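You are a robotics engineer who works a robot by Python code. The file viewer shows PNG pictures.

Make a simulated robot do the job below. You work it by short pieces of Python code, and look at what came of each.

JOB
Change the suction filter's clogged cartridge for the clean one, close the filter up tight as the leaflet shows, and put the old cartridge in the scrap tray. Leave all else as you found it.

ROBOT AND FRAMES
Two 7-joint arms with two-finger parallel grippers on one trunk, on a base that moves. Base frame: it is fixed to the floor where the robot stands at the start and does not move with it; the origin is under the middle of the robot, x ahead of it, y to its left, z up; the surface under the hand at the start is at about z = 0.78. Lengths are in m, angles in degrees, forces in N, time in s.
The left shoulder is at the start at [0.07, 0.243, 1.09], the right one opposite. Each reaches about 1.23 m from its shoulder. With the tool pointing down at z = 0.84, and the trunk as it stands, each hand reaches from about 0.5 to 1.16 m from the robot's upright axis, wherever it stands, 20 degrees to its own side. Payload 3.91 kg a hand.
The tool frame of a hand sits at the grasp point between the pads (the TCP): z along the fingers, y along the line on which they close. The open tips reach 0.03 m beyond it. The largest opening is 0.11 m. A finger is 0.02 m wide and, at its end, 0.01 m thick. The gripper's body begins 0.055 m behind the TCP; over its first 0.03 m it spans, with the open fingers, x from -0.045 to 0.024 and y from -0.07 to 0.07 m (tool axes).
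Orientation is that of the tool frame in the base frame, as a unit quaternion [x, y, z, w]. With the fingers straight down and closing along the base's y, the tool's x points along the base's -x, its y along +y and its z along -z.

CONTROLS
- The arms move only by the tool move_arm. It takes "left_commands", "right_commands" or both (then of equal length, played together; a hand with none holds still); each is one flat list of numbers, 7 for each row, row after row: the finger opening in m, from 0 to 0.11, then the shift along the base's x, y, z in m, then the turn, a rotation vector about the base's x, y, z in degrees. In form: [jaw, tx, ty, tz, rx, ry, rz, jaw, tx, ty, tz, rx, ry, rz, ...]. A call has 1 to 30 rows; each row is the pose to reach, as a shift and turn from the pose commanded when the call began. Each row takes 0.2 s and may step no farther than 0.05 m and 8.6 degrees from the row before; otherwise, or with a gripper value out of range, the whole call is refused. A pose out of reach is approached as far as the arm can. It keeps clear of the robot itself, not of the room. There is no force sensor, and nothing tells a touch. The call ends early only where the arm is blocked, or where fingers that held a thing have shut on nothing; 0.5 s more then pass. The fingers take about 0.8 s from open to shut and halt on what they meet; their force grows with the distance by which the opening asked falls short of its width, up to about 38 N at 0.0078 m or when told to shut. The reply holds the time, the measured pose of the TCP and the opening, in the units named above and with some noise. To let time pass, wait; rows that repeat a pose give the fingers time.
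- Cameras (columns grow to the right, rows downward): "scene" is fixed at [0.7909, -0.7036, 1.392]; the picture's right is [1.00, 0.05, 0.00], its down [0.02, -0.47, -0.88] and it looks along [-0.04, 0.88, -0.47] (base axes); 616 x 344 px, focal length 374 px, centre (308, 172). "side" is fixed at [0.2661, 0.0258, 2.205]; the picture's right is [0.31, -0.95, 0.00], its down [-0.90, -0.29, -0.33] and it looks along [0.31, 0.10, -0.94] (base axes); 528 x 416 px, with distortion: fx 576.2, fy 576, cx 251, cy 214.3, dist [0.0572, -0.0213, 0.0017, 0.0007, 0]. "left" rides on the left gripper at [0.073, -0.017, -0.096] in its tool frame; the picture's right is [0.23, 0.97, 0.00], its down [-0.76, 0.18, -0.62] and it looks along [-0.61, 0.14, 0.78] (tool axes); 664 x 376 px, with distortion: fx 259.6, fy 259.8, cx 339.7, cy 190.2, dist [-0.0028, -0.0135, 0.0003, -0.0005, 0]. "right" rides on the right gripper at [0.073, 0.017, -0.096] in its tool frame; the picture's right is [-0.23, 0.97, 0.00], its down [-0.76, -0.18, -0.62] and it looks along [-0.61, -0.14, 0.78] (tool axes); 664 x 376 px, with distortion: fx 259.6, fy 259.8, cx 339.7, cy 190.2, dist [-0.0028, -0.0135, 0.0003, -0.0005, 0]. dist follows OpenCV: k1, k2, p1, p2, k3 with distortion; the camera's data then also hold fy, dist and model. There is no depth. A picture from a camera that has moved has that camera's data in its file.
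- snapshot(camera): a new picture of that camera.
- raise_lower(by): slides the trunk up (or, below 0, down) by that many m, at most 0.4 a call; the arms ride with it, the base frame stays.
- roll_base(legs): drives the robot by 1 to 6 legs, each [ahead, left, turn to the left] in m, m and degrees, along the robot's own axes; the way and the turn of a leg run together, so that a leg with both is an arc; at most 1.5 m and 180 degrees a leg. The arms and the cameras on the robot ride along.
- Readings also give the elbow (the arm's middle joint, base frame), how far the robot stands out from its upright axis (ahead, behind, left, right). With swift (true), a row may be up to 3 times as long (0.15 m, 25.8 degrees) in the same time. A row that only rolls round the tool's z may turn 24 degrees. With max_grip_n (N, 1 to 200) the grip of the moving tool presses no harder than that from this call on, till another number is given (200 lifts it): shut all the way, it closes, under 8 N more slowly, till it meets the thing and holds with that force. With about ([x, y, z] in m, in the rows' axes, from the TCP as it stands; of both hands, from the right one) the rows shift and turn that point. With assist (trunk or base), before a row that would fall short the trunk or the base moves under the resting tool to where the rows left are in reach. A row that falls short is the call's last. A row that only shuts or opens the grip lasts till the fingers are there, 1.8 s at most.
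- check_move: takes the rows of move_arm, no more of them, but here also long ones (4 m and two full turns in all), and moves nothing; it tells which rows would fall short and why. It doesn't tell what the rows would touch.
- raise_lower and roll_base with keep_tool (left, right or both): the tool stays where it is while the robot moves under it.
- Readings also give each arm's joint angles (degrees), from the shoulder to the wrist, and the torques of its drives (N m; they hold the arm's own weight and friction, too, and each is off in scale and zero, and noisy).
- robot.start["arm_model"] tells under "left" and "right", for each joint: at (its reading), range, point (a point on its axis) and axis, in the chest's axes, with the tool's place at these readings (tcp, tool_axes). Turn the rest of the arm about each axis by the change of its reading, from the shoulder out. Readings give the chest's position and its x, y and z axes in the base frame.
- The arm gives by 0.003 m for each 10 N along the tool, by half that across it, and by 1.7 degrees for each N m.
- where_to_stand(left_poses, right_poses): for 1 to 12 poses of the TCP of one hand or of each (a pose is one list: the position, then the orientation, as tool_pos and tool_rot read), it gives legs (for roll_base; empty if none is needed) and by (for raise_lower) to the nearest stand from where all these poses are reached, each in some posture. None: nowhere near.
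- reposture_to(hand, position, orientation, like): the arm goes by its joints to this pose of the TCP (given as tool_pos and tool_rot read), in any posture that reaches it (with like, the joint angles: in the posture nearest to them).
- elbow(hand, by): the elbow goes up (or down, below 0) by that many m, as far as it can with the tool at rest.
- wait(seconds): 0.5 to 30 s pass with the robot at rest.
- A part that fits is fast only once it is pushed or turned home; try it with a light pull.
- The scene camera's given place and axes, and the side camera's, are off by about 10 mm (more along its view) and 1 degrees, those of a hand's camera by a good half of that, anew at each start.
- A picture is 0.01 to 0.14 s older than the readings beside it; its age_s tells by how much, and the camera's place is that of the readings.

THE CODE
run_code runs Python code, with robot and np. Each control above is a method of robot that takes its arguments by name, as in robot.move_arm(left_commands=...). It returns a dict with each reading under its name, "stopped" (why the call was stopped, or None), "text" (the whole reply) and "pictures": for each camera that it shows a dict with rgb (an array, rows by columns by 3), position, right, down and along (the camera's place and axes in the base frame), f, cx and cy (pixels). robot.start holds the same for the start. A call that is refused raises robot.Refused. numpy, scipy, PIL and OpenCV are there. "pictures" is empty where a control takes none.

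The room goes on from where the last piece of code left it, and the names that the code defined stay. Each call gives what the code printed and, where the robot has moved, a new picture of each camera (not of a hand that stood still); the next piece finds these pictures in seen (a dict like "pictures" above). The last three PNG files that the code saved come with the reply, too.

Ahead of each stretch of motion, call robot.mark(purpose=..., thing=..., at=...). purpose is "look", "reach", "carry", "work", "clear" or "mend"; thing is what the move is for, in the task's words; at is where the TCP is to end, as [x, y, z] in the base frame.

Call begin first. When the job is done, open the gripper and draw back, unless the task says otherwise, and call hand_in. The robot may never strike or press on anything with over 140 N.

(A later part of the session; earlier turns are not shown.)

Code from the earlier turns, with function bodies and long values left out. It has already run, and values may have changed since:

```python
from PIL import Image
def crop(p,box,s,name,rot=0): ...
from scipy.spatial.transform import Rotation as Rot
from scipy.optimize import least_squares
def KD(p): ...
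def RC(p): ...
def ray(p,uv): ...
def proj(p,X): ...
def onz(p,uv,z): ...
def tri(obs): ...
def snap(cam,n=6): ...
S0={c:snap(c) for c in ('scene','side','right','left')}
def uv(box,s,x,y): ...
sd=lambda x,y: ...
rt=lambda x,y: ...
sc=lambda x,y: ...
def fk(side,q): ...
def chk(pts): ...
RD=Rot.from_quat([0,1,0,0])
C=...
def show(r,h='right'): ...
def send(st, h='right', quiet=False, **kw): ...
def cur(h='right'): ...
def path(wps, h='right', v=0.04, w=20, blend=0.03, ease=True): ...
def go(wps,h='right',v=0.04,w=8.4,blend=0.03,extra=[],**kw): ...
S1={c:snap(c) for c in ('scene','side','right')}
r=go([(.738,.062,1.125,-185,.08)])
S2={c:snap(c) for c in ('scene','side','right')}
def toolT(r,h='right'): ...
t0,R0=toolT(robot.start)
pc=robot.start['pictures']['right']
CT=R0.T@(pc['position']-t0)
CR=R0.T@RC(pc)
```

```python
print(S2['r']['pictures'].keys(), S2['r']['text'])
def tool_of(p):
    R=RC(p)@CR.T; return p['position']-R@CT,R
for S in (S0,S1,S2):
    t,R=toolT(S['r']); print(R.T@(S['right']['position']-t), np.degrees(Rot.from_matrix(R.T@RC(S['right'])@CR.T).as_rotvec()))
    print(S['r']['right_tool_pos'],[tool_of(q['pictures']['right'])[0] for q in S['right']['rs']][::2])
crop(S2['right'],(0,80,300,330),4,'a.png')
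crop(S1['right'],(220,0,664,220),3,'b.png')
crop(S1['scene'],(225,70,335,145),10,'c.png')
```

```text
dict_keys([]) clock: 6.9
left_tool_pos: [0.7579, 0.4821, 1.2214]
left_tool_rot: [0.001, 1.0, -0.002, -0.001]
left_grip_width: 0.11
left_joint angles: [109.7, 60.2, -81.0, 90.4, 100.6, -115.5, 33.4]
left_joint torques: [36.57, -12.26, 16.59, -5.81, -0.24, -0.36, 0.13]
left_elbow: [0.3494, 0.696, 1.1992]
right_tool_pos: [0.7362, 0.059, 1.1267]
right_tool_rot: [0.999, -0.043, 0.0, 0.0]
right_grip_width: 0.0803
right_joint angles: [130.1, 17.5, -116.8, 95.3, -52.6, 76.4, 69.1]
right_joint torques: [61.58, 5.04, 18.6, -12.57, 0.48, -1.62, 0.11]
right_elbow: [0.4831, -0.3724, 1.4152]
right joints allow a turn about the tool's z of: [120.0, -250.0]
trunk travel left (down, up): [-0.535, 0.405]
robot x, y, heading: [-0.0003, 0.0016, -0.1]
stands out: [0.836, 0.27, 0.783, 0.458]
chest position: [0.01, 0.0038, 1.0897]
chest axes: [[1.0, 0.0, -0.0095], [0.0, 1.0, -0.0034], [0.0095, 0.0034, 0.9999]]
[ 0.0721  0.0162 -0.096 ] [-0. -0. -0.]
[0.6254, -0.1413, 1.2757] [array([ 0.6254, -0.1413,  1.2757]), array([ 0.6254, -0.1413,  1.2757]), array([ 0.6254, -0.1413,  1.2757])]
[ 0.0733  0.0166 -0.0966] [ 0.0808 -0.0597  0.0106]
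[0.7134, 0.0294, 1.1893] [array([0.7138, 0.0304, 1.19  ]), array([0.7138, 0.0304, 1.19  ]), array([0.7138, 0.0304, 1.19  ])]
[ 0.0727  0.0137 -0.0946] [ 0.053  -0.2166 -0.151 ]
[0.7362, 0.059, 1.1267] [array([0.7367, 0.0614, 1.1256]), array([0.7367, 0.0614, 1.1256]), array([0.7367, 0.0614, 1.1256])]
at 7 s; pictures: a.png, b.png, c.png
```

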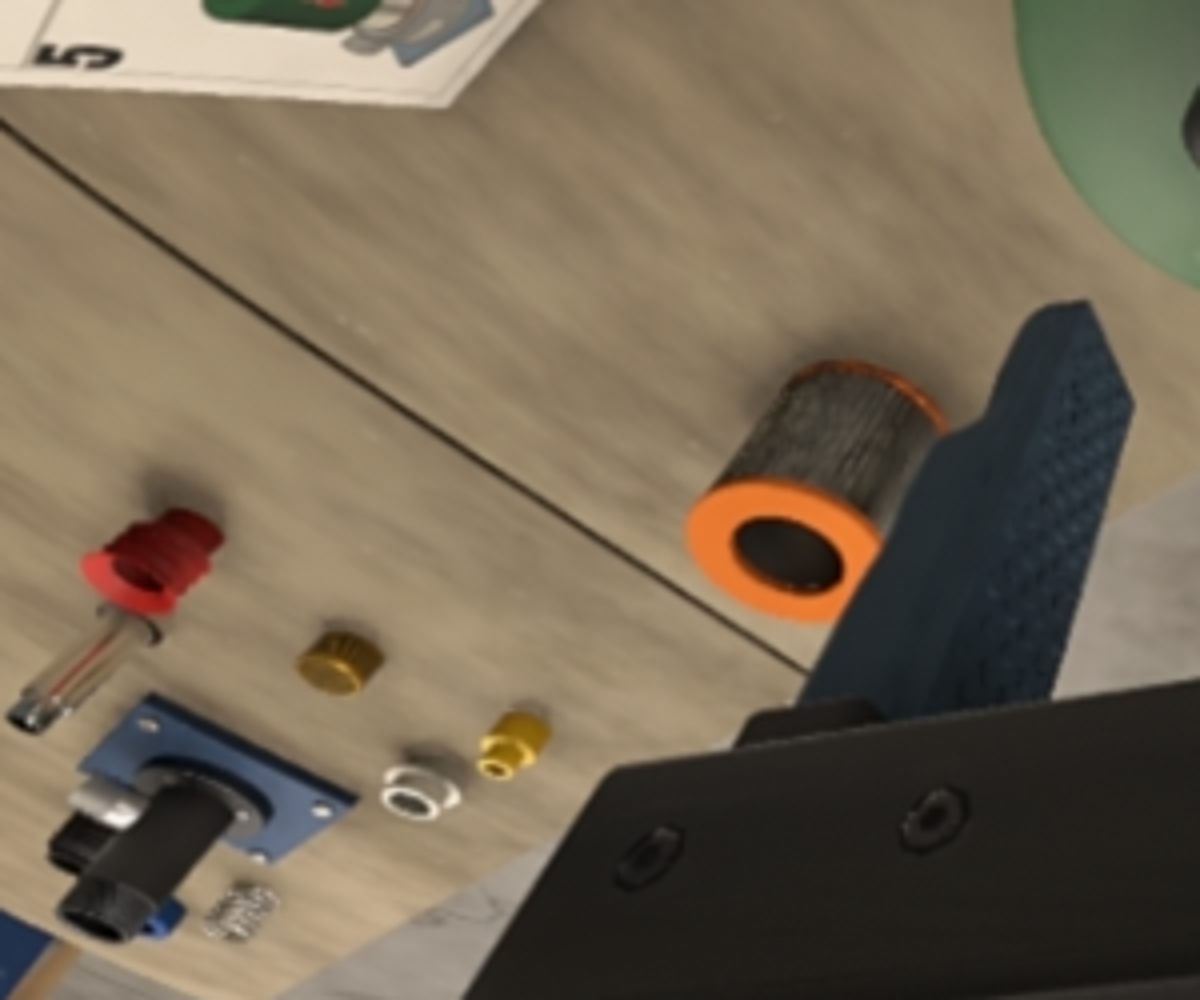

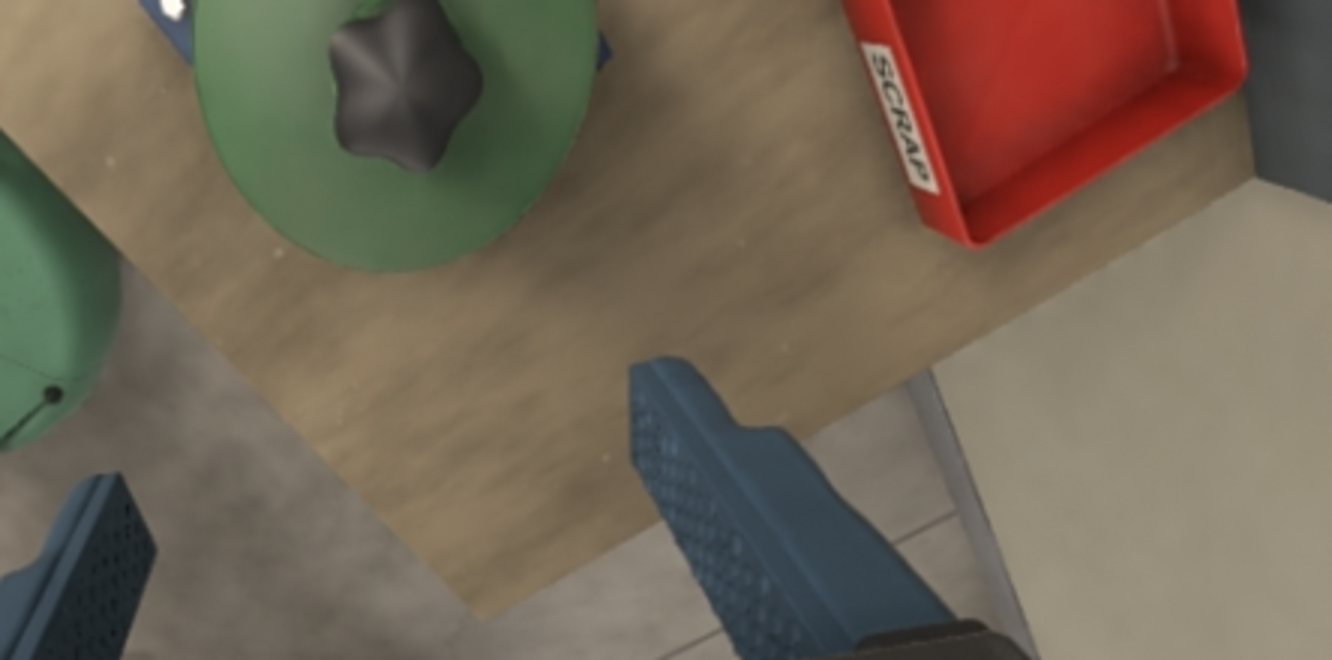

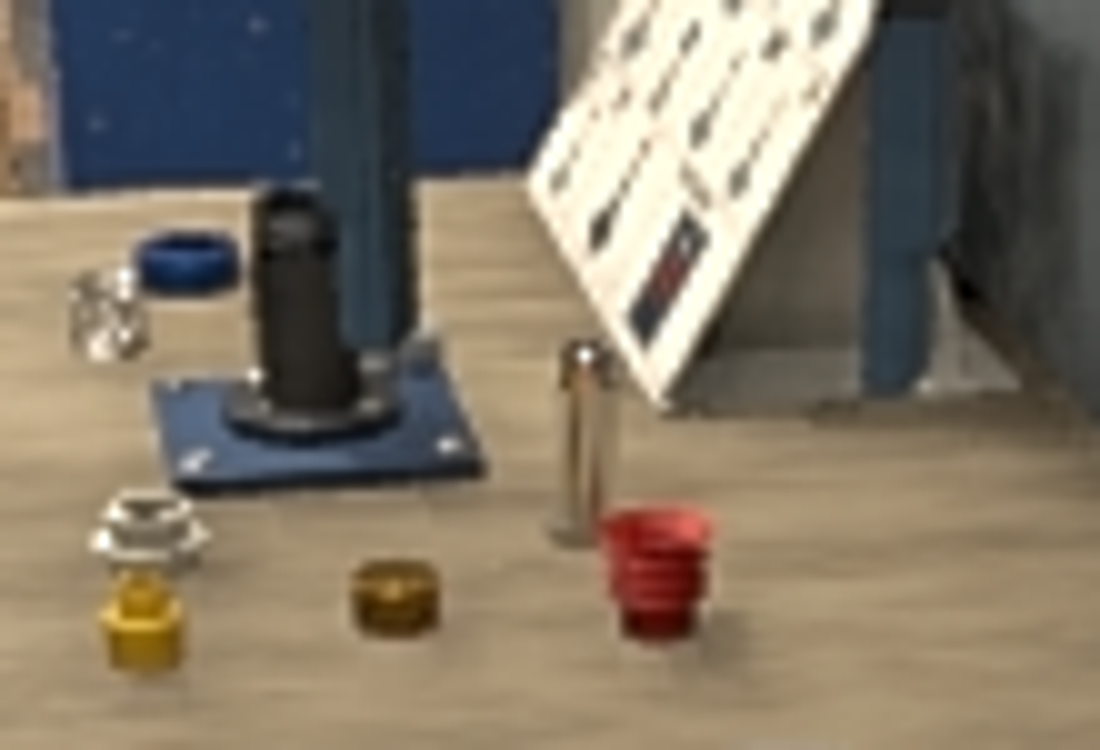

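```python
CT=np.array([0.0728,0.0167,-0.096])
def tool_of(p):
    R=RC(p)@CR.T; return p['position']-R@CT,R
def O(cam,S,box,s,x,y,sig=.5): return (cam,S[cam],uv(box,s,x,y),sig)
sd=lambda x,y,g=.4:O('side',S0,(110,150),5,x,y,g)
rt=lambda x,y,g=.5:O('right',S0,(380,0),5,x,y,g)
sc=lambda x,y,g=.4:O('scene',S0,(230,135),7,x,y,g)
r1=lambda x,y,g=.5:O('right',S1,(260,0),6,x,y,g)
r1b=lambda x,y,g=.7:O('right',S1,(220,0),3,x,y,g)
r2=lambda x,y,g=.5:O('right',S2,(240,0),5,x,y,g)
r2b=lambda x,y,g=.7:O('right',S2,(0,80),4,x,y,g)
r0b=lambda x,y,g=.8:O('right',S0,(100,90),2.5,x,y,g)
sc1=lambda x,y,g=.5:O('scene',S1,(225,70),10,x,y,g)
sc2=lambda x,y,g=.5:O('scene',S2,(250,80),8,x,y,g)
raw=lambda c,S,x,y,g=1.:(c,S[c],np.array([x,y],float),g)
PTS={
'boltNL':[sd(767,524),rt(508,78),sc(273,639)],
'boltNR':[sd(1068,531),rt(128,293),sc(335,904),r1(105,12),r2(808,330)],
'boltFR':[rt(244,602),sc(773,840)],
'boltFL':[sd(772,243),r2(96,186)],
'knob':[sd(953,200,.6),rt(686,612,1),sc(515,92,.6),r1(560,183,.8),r2(428,605,1)],
'cart':[sd(177,459),sc(190,132),r2b(787,553)],
'cNR':[sd(1094,557,.7),rt(84,276,.7),sc(303,950,.7),r2(858,342,.7)],
'cNL':[sd(742,551,.7),rt(530,22,.7),sc(234,637,.7)],
'cFR':[r1(984,108,.7),rt(226,631,.7),sc(822,876,.7)],
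'cFL':[r2(37,172,.7),sd(748,223,.7)],
'speck1':[sd(1020,628),rt(134,139),sc(190,913),r1b(110,161)],
'bspeck':[rt(763,399),sd(837,284),r2(304,721)],
'tNR':[raw('right',S0,248,80),r1b(484,617,1),raw('side',S0,453,309)],
'tFR':[r1b(1255,177,1),r0b(660,370,1),raw('side',S0,437,103)],
'leafBL':[r2b(449,106),sd(232,112,.7)],
'brass':[r2b(332,672),sc1(395,580)],
'yel':[r2b(495,769),sc1(143,578)],
'red':[r2b(128,583),sc1(657,522)],
}
# finger tip corners: (sx, sy, w, obs)
FT=[(1,-1,.11,r0b(371,176)),(-1,-1,.11,r0b(402,240)),(1,1,.11,rt(323,594)),(-1,1,.11,rt(321,747)),
(1,-1,.095,r1b(119,473)),(-1,-1,.095,r1b(157,550)),(1,1,.095,r1b(629,367)),(-1,1,.095,r1b(631,462)),
(1,-1,.0802,r2b(1087,301)),(-1,-1,.0802,r2b(1134,405)),(1,1,.0802,r2(878,628)),(-1,1,.0802,r2(885,775))]
# tool points seen by fixed cameras: (hand picture, point in tool frame, obs)
s0=lambda x,y,g=.6:O('scene',S0,(160,0),6,x,y,g)
TP=[(S0['right'],(0,-.065,.03),s0(256,569,1.2)),(S0['right'],(0,.055,.03),s0(396,445,1)),
    (S2['right'],(0,.05,.03),sc2(380,472,1.)),(S2['right'],(-.0,-.04,.03),sc2(435,350,1.))]
CAL={c:np.zeros(6) for c in ('right','scene','side','left')}
def fix(c,p,x=None):
    x=CAL[c] if x is None else x
    R=RC(p); q=dict(p); q['position']=p['position']+R@x[:3]; R2=R@Rot.from_rotvec(x[3:]).as_matrix()
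    q['right'],q['down'],q['along']=R2.T; return q
def BA(verbose=True):
    names=list(PTS); X0=[tri([(o[1],o[2]) for o in PTS[n]])[0] for n in names]
    def res(x,det=False):
        cal=dict(right=x[:6],scene=x[6:12],side=x[12:18]); f=x[18:22]; X=x[22:].reshape(-1,3); out=[];lab=[]
        for n,Xi in zip(names,X):
            for c,p,u,g in PTS[n]: out.append((proj(fix(c,p,cal[c]),Xi)[0]-u)/g);lab.append(n+':'+c)
        for sx,sy,w,(c,p,u,g) in FT:
            t,R=tool_of(p); out.append((proj(fix(c,p,cal[c]),t+R@[sx*(.01+f[0])+f[2],sy*w/2+f[3],.03+f[1]])[0]-u)/.8);lab.append('ft')
        for hp,pt,(c,p,u,g) in TP:
            t,R=tool_of(hp); out.append((proj(fix(c,p,cal[c]),t+R@(np.array(pt)+[f[2],f[3],f[1]]))[0]-u)/g);lab.append('tp')
        if det: print([(l,tuple(np.round(o,1))) for l,o in zip(lab,out) if np.abs(o).max()>1.2]); print('rms',np.sqrt(np.mean(np.square(out))))
        out+=[x[:3]/.005,x[3:6]/.01,x[6:9]/.012,x[9:12]/.017,x[12:15]/.012,x[15:18]/.017,f/[.001,.001,.0005,.0005]]
        return np.concatenate(out)
    s=least_squares(res,np.r_[np.zeros(22),np.ravel(X0)],loss='soft_l1',f_scale=1.5,x_scale=.01)
    x=s.x; res(x,True); sg=np.sqrt(np.diag(np.linalg.inv(s.jac.T@s.jac)))
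    CAL.update(right=x[:6],scene=x[6:12],side=x[12:18]); print(CAL,x[18:22],sg[:6])
    W=dict(zip(names,x[22:].reshape(-1,3)))
    if verbose:
        for n,g in zip(names,sg[22:].reshape(-1,3)): print(n,W[n],g)
    return W
W=BA()
```

```text
[('boltNR:right', (np.float64(123.7), np.float64(154.0))), ('boltNR:right', (np.float64(-2.1), np.float64(0.2))), ('knob:right', (np.float64(-0.2), np.float64(-1.3))), ('knob:right', (np.float64(1.4), np.float64(0.1))), ('cFR:right', (np.float64(-1.3), np.float64(0.7))), ('speck1:side', (np.float64(-1.2), np.float64(-0.3))), ('speck1:right', (np.float64(79.5), np.float64(41.2))), ('ft', (np.float64(-0.4), np.float64(1.3))), ('ft', (np.float64(-0.1), np.float64(-1.2)))]
rms 18.473447897888082
{'right': array([-0.003 ,  0.0012, -0.0023,  0.0112,  0.0074, -0.0038]), 'scene': array([ 0.005 , -0.0063,  0.0184,  0.002 , -0.0091, -0.0207]), 'side': array([ 0.0109, -0.0053,  0.0117,  0.0015, -0.012 , -0.0009]), 'left': array([0., 0., 0., 0., 0., 0.])} [-0.0006  0.      0.0004  0.0006] [0.0008 0.0008 0.0009 0.0021 0.0024 0.0023]
boltNL [0.646  0.1244 0.7937] [0.0009 0.0013 0.0035]
boltNR [ 0.6895 -0.0201  0.7931] [0.0006 0.0008 0.0034]
boltFR [0.835  0.0228 0.7941] [0.0013 0.0016 0.0039]
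boltFL [0.79   0.1678 0.7944] [0.0009 0.0017 0.005 ]
knob [0.7402 0.0724 1.0488] [0.0005 0.0007 0.0018]
cart [0.5673 0.3954 0.8766] [0.0019 0.0028 0.0031]
cNR [ 0.6807 -0.0367  0.789 ] [0.0008 0.0008 0.0036]
cNL [0.63   0.1329 0.7883] [0.0012 0.0018 0.0042]
cFR [0.8516 0.0135 0.7882] [0.0012 0.0011 0.0039]
cFL [0.7983 0.1836 0.7902] [0.0012 0.0022 0.0064]
speck1 [ 0.6384 -0.0104  0.7766] [0.0009 0.0011 0.0037]
bspeck [0.7062 0.1129 0.9987] [0.0006 0.0008 0.002 ]
tNR [ 0.6639 -0.3575  0.7756] [0.0021 0.0036 0.0068]
tFR [ 1.2099 -0.1943  0.7855] [0.0066 0.0036 0.0079]
leafBL [0.7754 0.4658 0.7812] [0.0017 0.0045 0.005 ]
brass [0.5187 0.807  0.8061] [0.0066 0.0188 0.01  ]
yel [0.4221 0.7575 0.8223] [0.007  0.0145 0.0081]
red [0.6334 0.7935 0.8412] [0.0053 0.0231 0.0113]
at 7 s; pictures: none, as the robot has not moved
```

```python
PTS['boltNR']=[sd(1068,531),rt(128,293),sc(335,904),r2(808,330,.8)]
PTS['boltNL'].append(r1(105,12)); PTS['speck1'][-1]=r1(318,504)
W=BA()
def circ(c,r,n=72):
    a=np.linspace(0,2*np.pi,n,endpoint=False); return np.array(c)+np.c_[r*np.cos(a),r*np.sin(a),0*a]
from PIL import ImageDraw
def over(c,p,box,s,name,curves=[],gain=1.,gamma=1.):
    q=fix(c,p); a=(np.clip(p['rgb']/255.*gain,0,1)**gamma*255).astype(np.uint8)
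    im=Image.fromarray(a).crop(box); im=im.resize((int(im.width*s),int(im.height*s)),Image.BICUBIC); d=ImageDraw.Draw(im)
    cols=['red','yellow','cyan','magenta','white','lime']
    for i,X in enumerate(curves):
        for u in proj(q,X):
            x,y=(u-box[:2]+.5)*s-.5; d.ellipse([x-1,y-1,x+1,y+1],fill=cols[i%6])
    im.save(name)
def F(o): return fix(o[0],o[1]),o[2]
AX=W['knob'][:2].copy()
for o in [r1(425,75),r1(450,295),r1(612,345),r1(724,160),r2(279,567),r2(345,707),r2(510,710),r2(569,572)]:
    X=onz(*F(o),1.046); d=X[:2]-AX; print(np.round(np.hypot(*d),4),np.round(np.degrees(np.arctan2(d[1],d[0])),1),np.round(np.degrees(np.arctan2(d[1],d[0]))%72,1))
cv=[circ([*AX,.995],.0635),circ([*AX,1.021],.0185),circ([*AX,1.003],.0185),circ([*AX,1.046],.0215),circ([*AX,1.021],.009),circ([*AX,.85],.071)]
over('scene',S2['scene'],(260,135,350,255),9,'a.png',cv,gamma=.7)
over('right',S2['right'],(240,0,460,170),5,'b.png',cv,gamma=.7)
over('right',S0['right'],(400,20,560,150),7,'c.png',cv,gamma=.7)
```

```text
[('ft', (np.float64(-0.1), np.float64(-1.5)))]
rms 0.36034419310073745
{'right': array([-0.0021,  0.0012, -0.0025,  0.0132,  0.0031, -0.0024]), 'scene': array([ 0.004 , -0.0059,  0.0159,  0.0012, -0.0076, -0.0174]), 'side': array([ 0.0087, -0.0038,  0.0044,  0.0026, -0.0104,  0.0018]), 'left': array([0., 0., 0., 0., 0., 0.])} [-0.0007  0.0001  0.0007  0.0009] [0.0008 0.0009 0.0009 0.0021 0.0021 0.0023]
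boltNL [0.6457 0.1241 0.7926] [0.0009 0.0011 0.0032]
boltNR [ 0.6893 -0.0212  0.7923] [0.0007 0.0007 0.0032]
boltFR [0.8349 0.0219 0.7923] [0.0012 0.0015 0.0037]
boltFL [0.7914 0.1682 0.7926] [0.0009 0.0017 0.005 ]
knob [0.7405 0.0724 1.0478] [0.0005 0.0006 0.0018]
cart [0.5678 0.3978 0.8748] [0.0018 0.0027 0.0031]
cNR [ 0.6804 -0.037   0.7867] [0.0008 0.0008 0.0034]
cNL [0.6298 0.1329 0.7868] [0.0012 0.0018 0.004 ]
cFR [0.852  0.0136 0.7851] [0.0011 0.001  0.0038]
cFL [0.7997 0.184  0.7885] [0.0011 0.0022 0.0064]
speck1 [ 0.6378 -0.0117  0.7764] [0.0008 0.0007 0.0033]
bspeck [0.7065 0.113  0.9976] [0.0006 0.0008 0.002 ]
tNR [ 0.6627 -0.3607  0.7703] [0.002  0.0034 0.0067]
tFR [ 1.2156 -0.1988  0.7772] [0.0068 0.0037 0.008 ]
leafBL [0.7778 0.4679 0.7798] [0.0016 0.0044 0.0049]
brass [0.5182 0.8195 0.8005] [0.0066 0.0187 0.01  ]
yel [0.4214 0.7668 0.8182] [0.0069 0.0143 0.008 ]
red [0.6336 0.8093 0.8344] [0.0053 0.0232 0.0114]
0.0209 123.9 51.9
0.0203 -159.2 56.8
0.0219 -91.0 53.0
0.022 -17.5 54.5
0.0222 59.7 59.7
0.022 122.9 50.9
0.0208 -165.6 50.4
0.0197 -95.9 48.1
at 7 s; pictures: a.png, b.png, c.png
```

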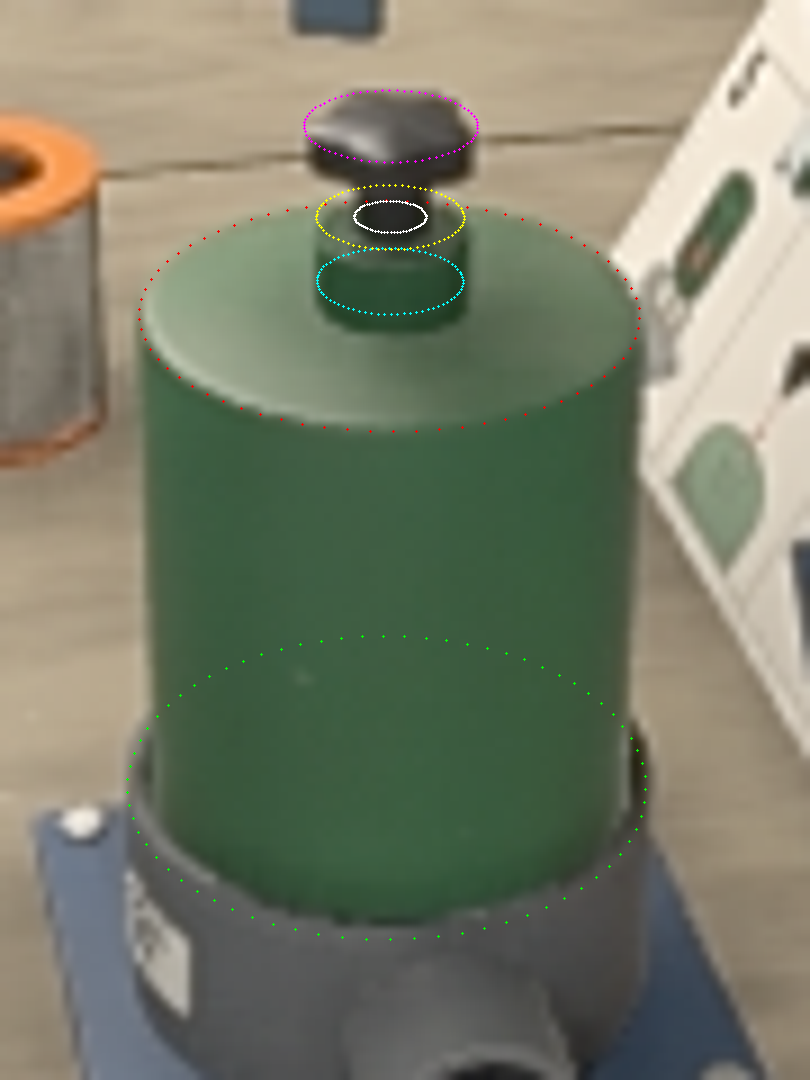

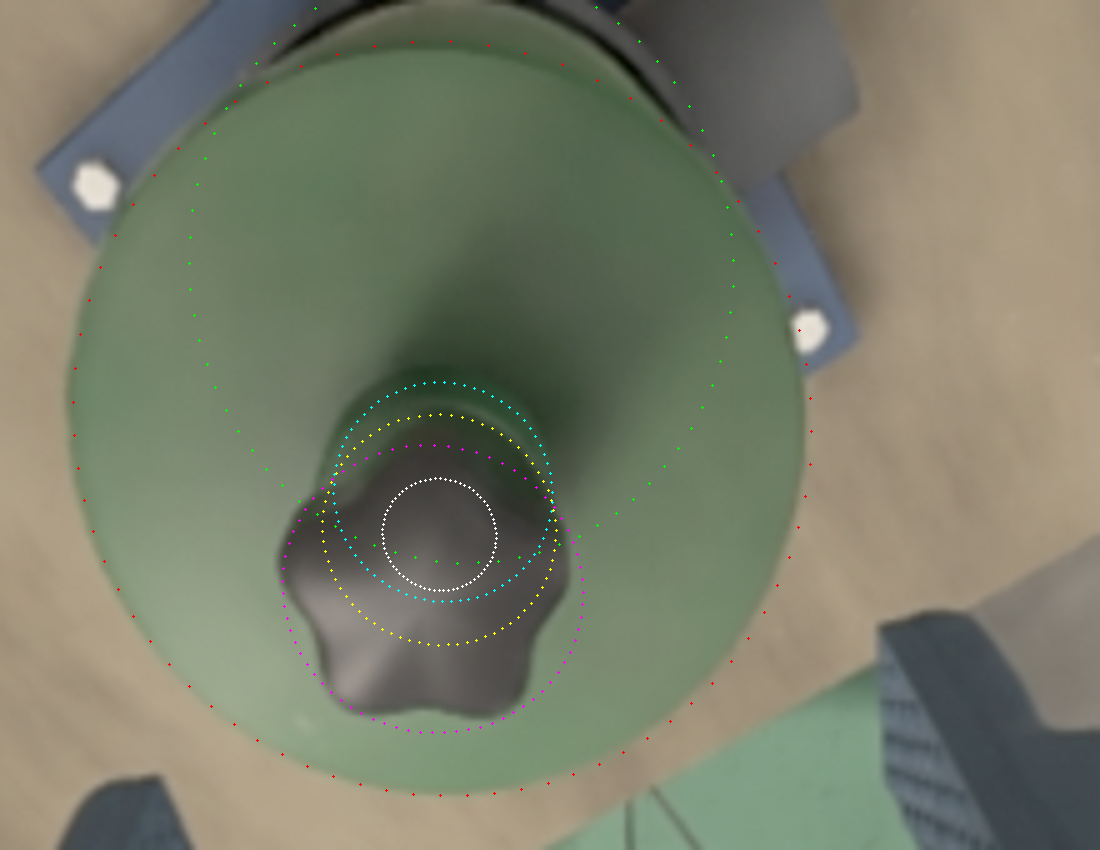

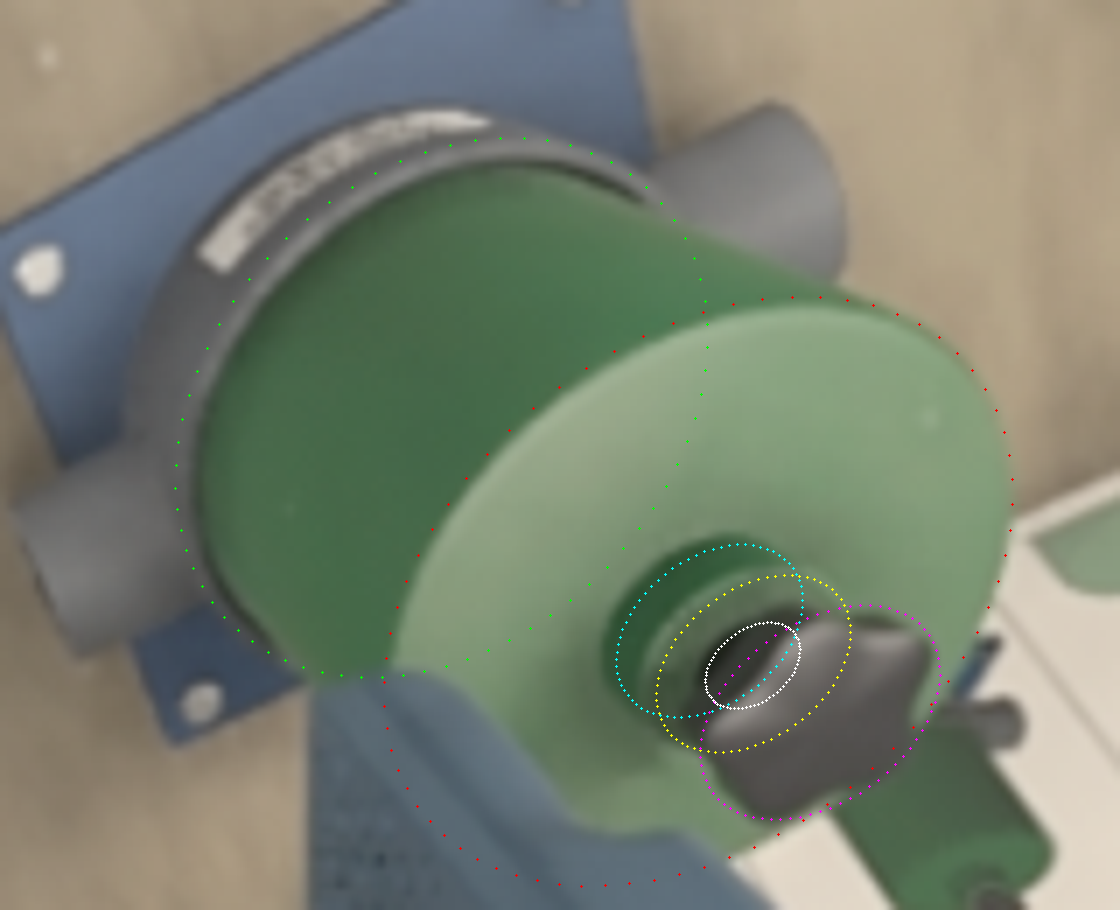

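```python
AX=np.array([.7407,.073])
def look(n=4,cams=('scene','side','right')):
    S={c:snap(c,n) for c in cams}
    if 'right' in S:
        t,R=tool_of(S['right']); S['t']=t;S['R']=R;S['cmd']=cur()
        e=np.degrees((Rot.from_matrix(R)*(Rot.from_euler('z',C['right']['yaw'],degrees=True)*RD).inv()).as_rotvec())
        print('rest tool',t,'d(mm)',np.round((t-C['right']['p'])*1e3,1),'e',np.round(e,2))
    return S
def ydir(yaw): a=np.radians(yaw+90); return np.array([np.cos(a),np.sin(a)])
OFF=np.array([.0008,.0003])   # command minus reached
robot.mark(purpose='reach',thing='black knob of the filter',at=[*AX,1.054])
xy=AX+OFF+ydir(-253)*.0007
r=go([(*xy,1.09,-228,.064),(*xy,1.054,-253,.06)],blend=.015)
S3=look()
over('right',S3['right'],(200,40,520,280),3.5,'a.png',[circ([*AX,.995],.0625),circ([*AX,1.046],.021)],gamma=.7)
crop(S3['scene'],(260,110,350,200),9,'b.png')
```

```text
t 9.4 stop None pos [0.739, 0.0718, 1.0563] d(mm) [-1.8 -1.3  2.3] yaw -253.0 e [-0.09  0.07  0.15] w 0.0605
   q [134.5, 10.7, -129.8, 97.1, -45.0, 63.6, 132.2] tq [60.26, 7.09, 14.82, -13.88, 0.53, -1.59, 0.12] chest [0.011, 0.0051, 1.0891]
rest tool [0.7389 0.0721 1.0553] d(mm) [-2.  -1.   1.3] e [-0.   -0.    0.25]
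at 9 s; pictures: scene, right, side, a.png, b.png
```

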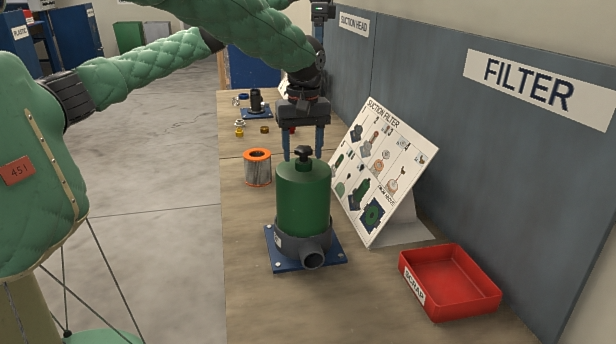

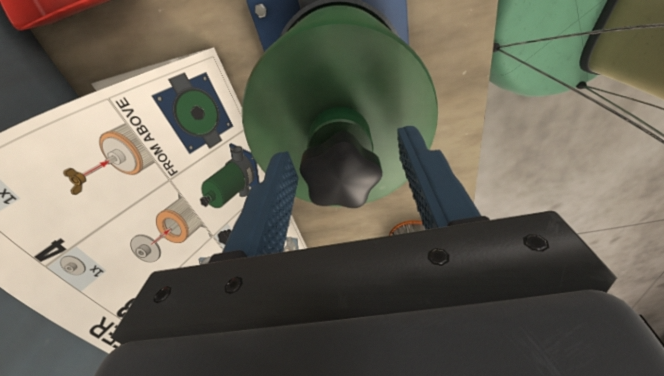

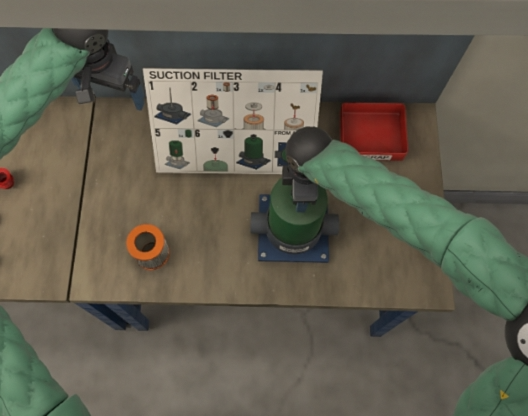

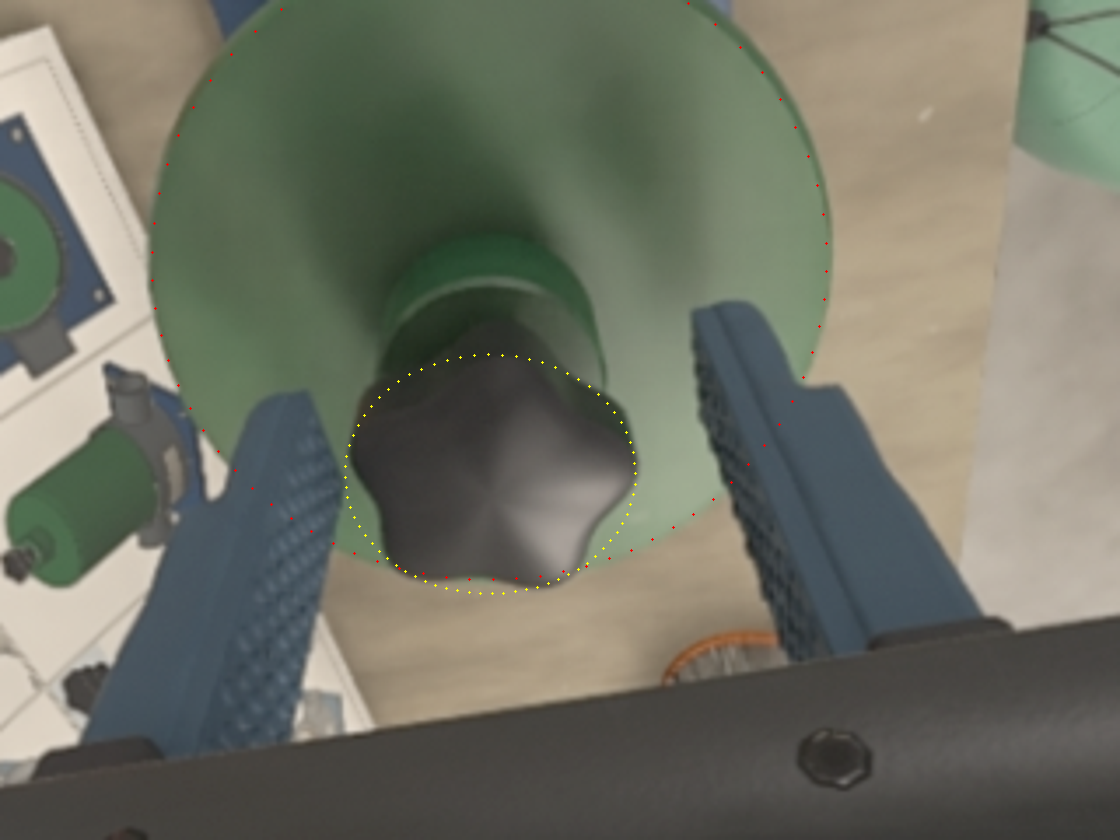

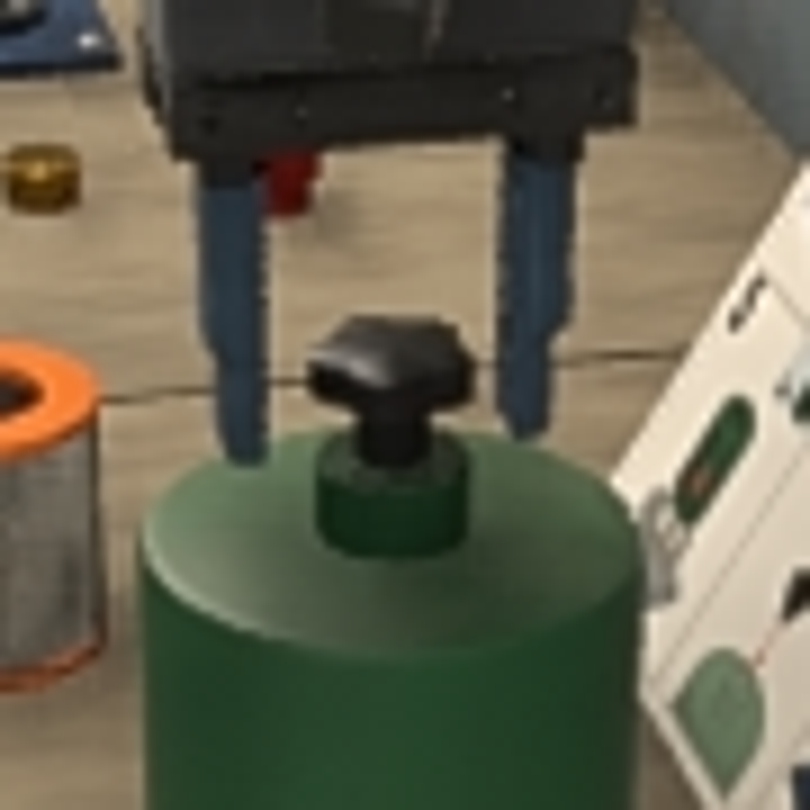

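```python
def grip(j,h='right',**kw):
    s=cur(h); s[4]=j; return send([s],h,**kw)
r=grip(0.0)
S4=look()
crop(S4['right'],(240,70,460,240),5,'a.png')
```

```text
t 10.4 stop None pos [0.7418, 0.0713, 1.0556] d(mm) [ 1.  -1.8  1.6] yaw -253.0 e [-0.09  0.07  0.09] w 0.0404
   q [134.5, 10.7, -129.9, 97.0, -45.1, 63.6, 132.2] tq [61.12, 6.07, 16.88, -6.55, 1.48, -0.23, 0.21] chest [0.0118, 0.0041, 1.0895]
rest tool [0.741  0.0724 1.0549] d(mm) [ 0.2 -0.7  0.9] e [-0.09 -0.09  0.26]
at 10 s; pictures: scene, right, side, a.png
```

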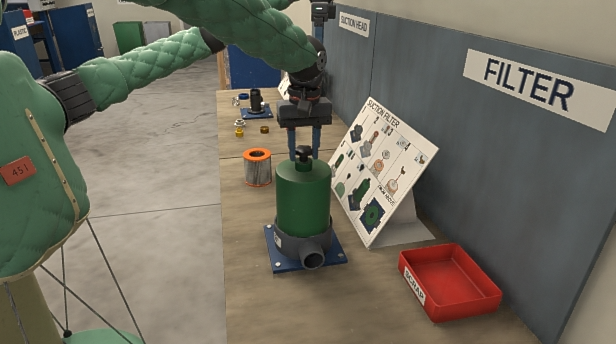

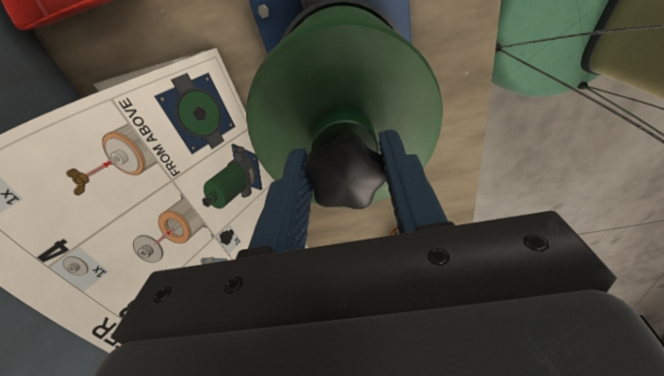

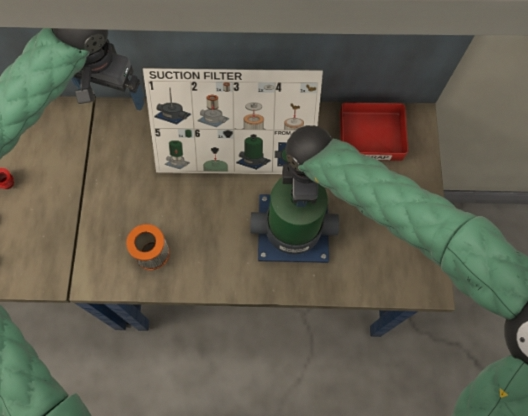

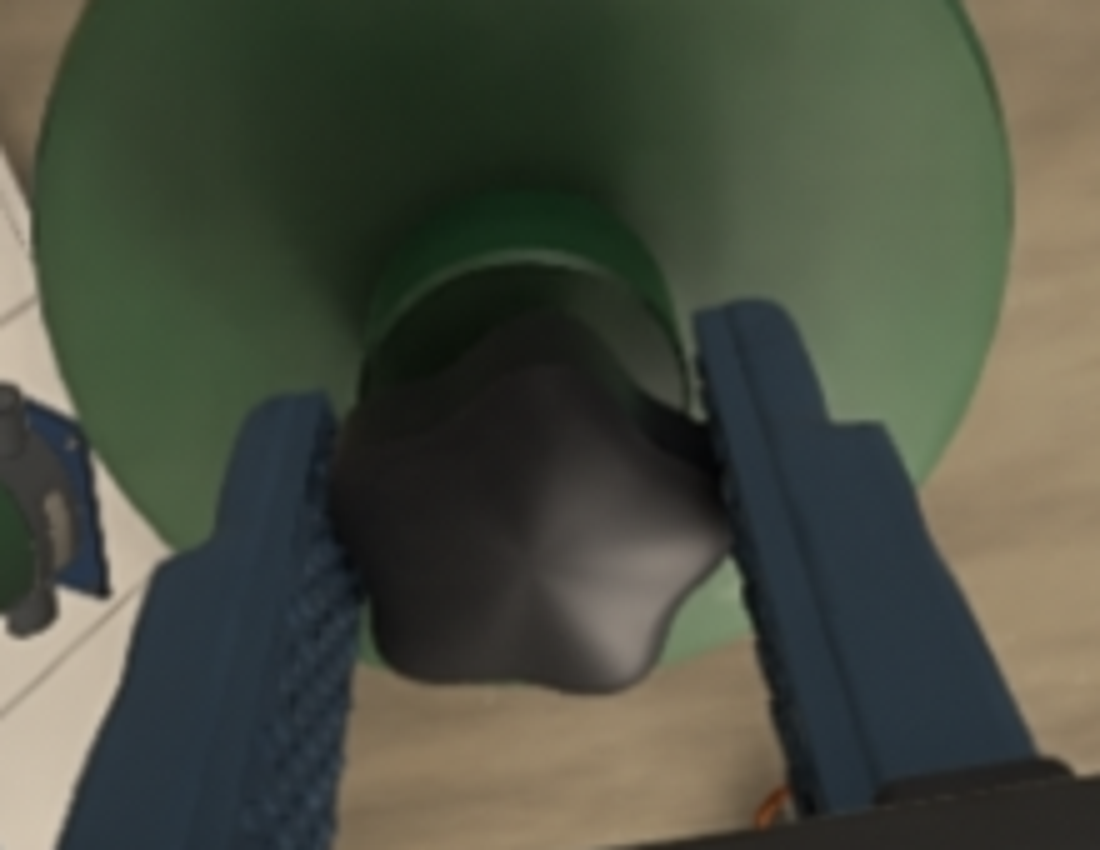

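```python
OFF=np.array([.002,.001]); AX=np.array([.741,.073])
def turn(dy,dz=0,xy=None,step=22,jaw=None,quiet=False,pre=[],post=[]):
    a=cur() if not pre else np.array(pre[-1],float); b=a.copy(); b[3]+=dy; b[2]+=dz
    if jaw is not None: a[4]=b[4]=jaw
    n=int(np.ceil(abs(dy)/step+1)); k=np.ones(n); k[0]=k[-1]=.5
    ts=np.cumsum(k)/k.sum(); st=[a+(b-a)*t for t in ts]
    return send(list(pre)+st+list(post),quiet=quiet)
robot.mark(purpose='work',thing='unscrew the black knob',at=[*AX,1.056])
s=cur(); s[:2]=AX+OFF; s[3]+=6
try: r=turn(138,.0008,pre=[s])
except robot.Refused as e: print(e)
S5=look()
crop(S5['right'],(240,70,460,240),5,'a.png')
crop(S5['scene'],(260,110,350,200),9,'b.png')
```

```text
t 12.6 stop None pos [0.7417, 0.074, 1.055] d(mm) [-1.3  0.   0.2] yaw -109.0 e [ 0.13 -0.19 -0.22] w 0.0404
   q [117.3, 19.6, -107.0, 96.9, -65.7, 80.0, 0.8] tq [66.6, 8.65, 20.17, -5.53, 0.67, 0.41, 0.19] chest [0.0104, 0.0054, 1.0897]
rest tool [0.7414 0.0744 1.0561] d(mm) [-1.6  0.4  1.3] e [ 0.15 -0.11 -0.31]
at 13 s; pictures: scene, right, side, a.png, b.png
```

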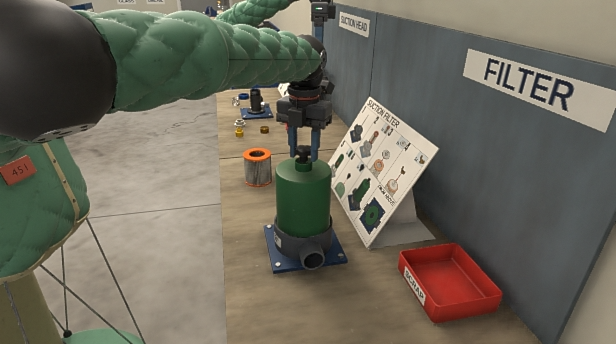

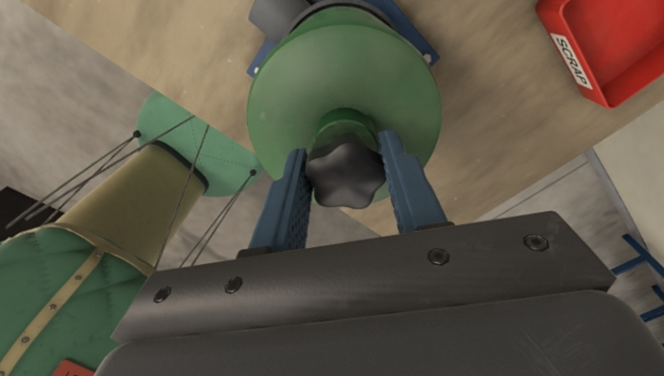

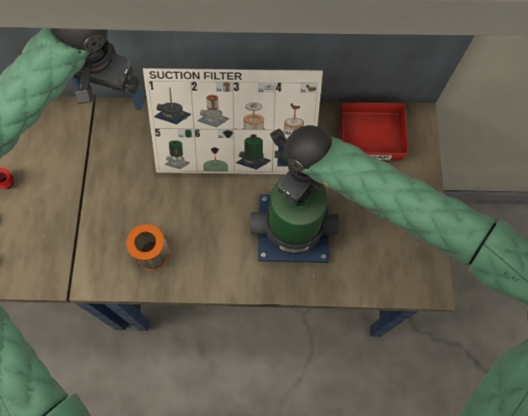

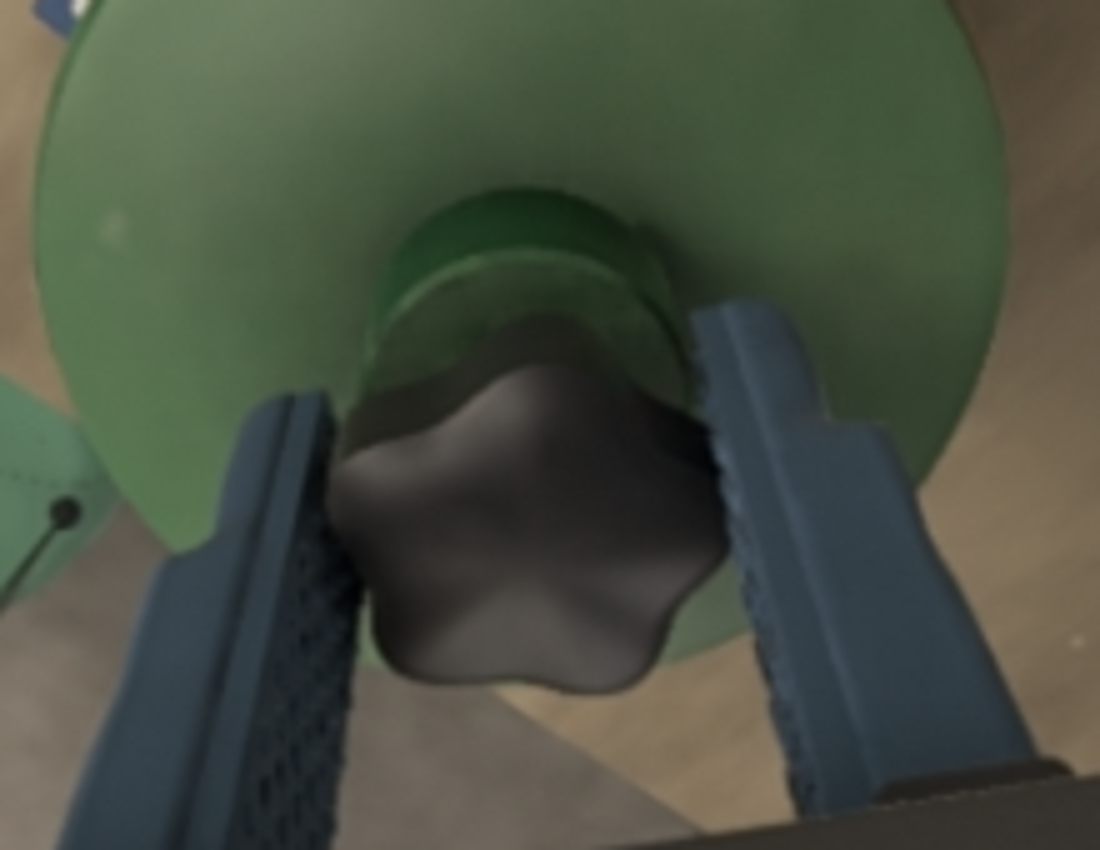

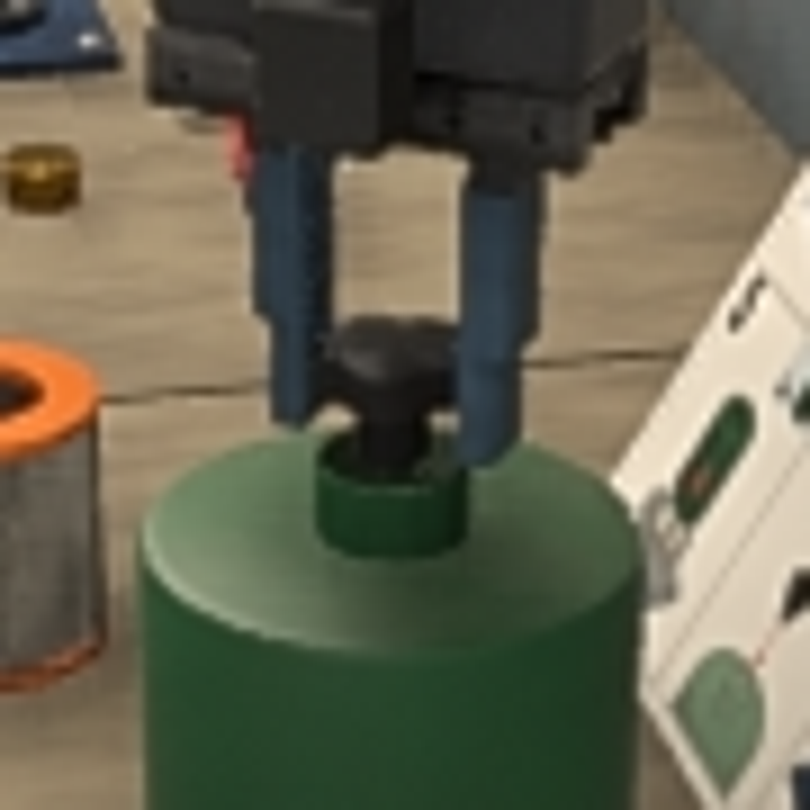

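```python
r=turn(162,.003)
S6=look()
from scipy.ndimage import map_coordinates, gaussian_filter1d
def edges(c,p,cen,rad,arc=(0,360),rng=3,n=90,thr=3):
    q=fix(c,p); a=np.radians(np.linspace(*arc,n,endpoint=False))
    f=lambda r_,a_:proj(q,np.array(cen)+np.c_[r_*np.cos(a_),r_*np.sin(a_),0*a_])
    U=f(rad,a);T=f(rad,a+.01)-U;N=np.c_[T[:,1],-T[:,0]];N/=np.linalg.norm(N,axis=1)[:,None]
    im=np.sqrt(p['rgb']/255.)*255;H,Wd=im.shape[:2];s=np.arange(-rng,rng+.01,.1);out=[]
    for u,nn in zip(U,N):
        if not(rng<u[0]<Wd-rng-1 and rng<u[1]<H-rng-1): continue
        L=u+s[:,None]*nn; pr=np.array([map_coordinates(im[...,k],[L[:,1],L[:,0]],order=1) for k in range(3)])
        g=np.linalg.norm(gaussian_filter1d(pr,5,order=1,axis=1,mode='nearest'),axis=0)*10;i=g.argmax()
        if 2<i<len(s)-3 and g[i]>thr: out.append(L[i])
    return np.array(out)
def fitc(views,cen,rad,free='xy',rng=3,it=2,thr=3):
    # views: (cam,pic[,arc]); circle in a level plane
    v=np.array([*cen,rad],float); idx=['xyzr'.index(k) for k in free]
    for k in range(it):
        E=[]
        for vw in views:
            e=edges(vw[0],vw[1],v[:3],v[3],vw[2] if len(vw)>2 else (0,360),rng if k==0 else min(rng,2),thr=thr); q=fix(vw[0],vw[1])
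            E.append((q,np.array([ray(q,u)[1] for u in e])))
        def res(x):
            w=v.copy();w[idx]=x;o=[]
            for q,d in E:
                t=(w[2]-q['position'][2])/d[:,2];X=q['position']+d*t[:,None]
                o.append((np.linalg.norm(X[:,:2]-w[:2],axis=1)-w[3])/t*q['f'])
            return np.concatenate(o)
        s=least_squares(res,v[idx],loss='cauchy',f_scale=.3,x_scale=.001); v[idx]=s.x
    return v,len(s.fun),round(float(np.median(np.abs(s.fun))),2)
for S in (S2,S3,S4,S5,S6):
    v,n,m=fitc([('right',S['right'])],[*AX,.995],.0625,'xyz'); t,R=tool_of(S['right']); print(v,n,m,R.T@(v[:3]-t))
crop(S6['right'],(240,70,460,240),5,'a.png')
crop(S6['scene'],(260,110,350,200),9,'b.png')
```

```text
t 14.9 stop None pos [0.7402, 0.0714, 1.0553] d(mm) [-2.8 -2.6 -2.5] yaw 53.0 e [-0.05  0.1  -0.02] w 0.0404
   q [105.3, 21.5, -91.6, 96.9, -75.8, 92.1, -157.5] tq [76.42, 5.24, 30.04, -6.32, 0.14, -1.53, 0.2] chest [0.012, 0.0041, 1.0895]
rest tool [0.7398 0.0718 1.0551] d(mm) [-3.2 -2.2 -2.7] e [-0.18  0.12  0.03]
[0.7424 0.073  0.9985 0.0625] 90 0.17 [ 0.0059 -0.0114  0.1271]
[0.7409 0.0729 0.9966 0.0625] 81 0.39 [-0.0002 -0.0022  0.0587]
[0.7401 0.0733 0.9964 0.0625] 80 0.36 [-0.0012  0.0007  0.0585]
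[0.7416 0.073  0.9973 0.0625] 83 0.17 [-0.0014  0.0006  0.0588]
[0.74   0.0732 0.9959 0.0625] 80 0.15 [-0.0014  0.0007  0.0593]
at 15 s; pictures: scene, right, side, a.png, b.png
```

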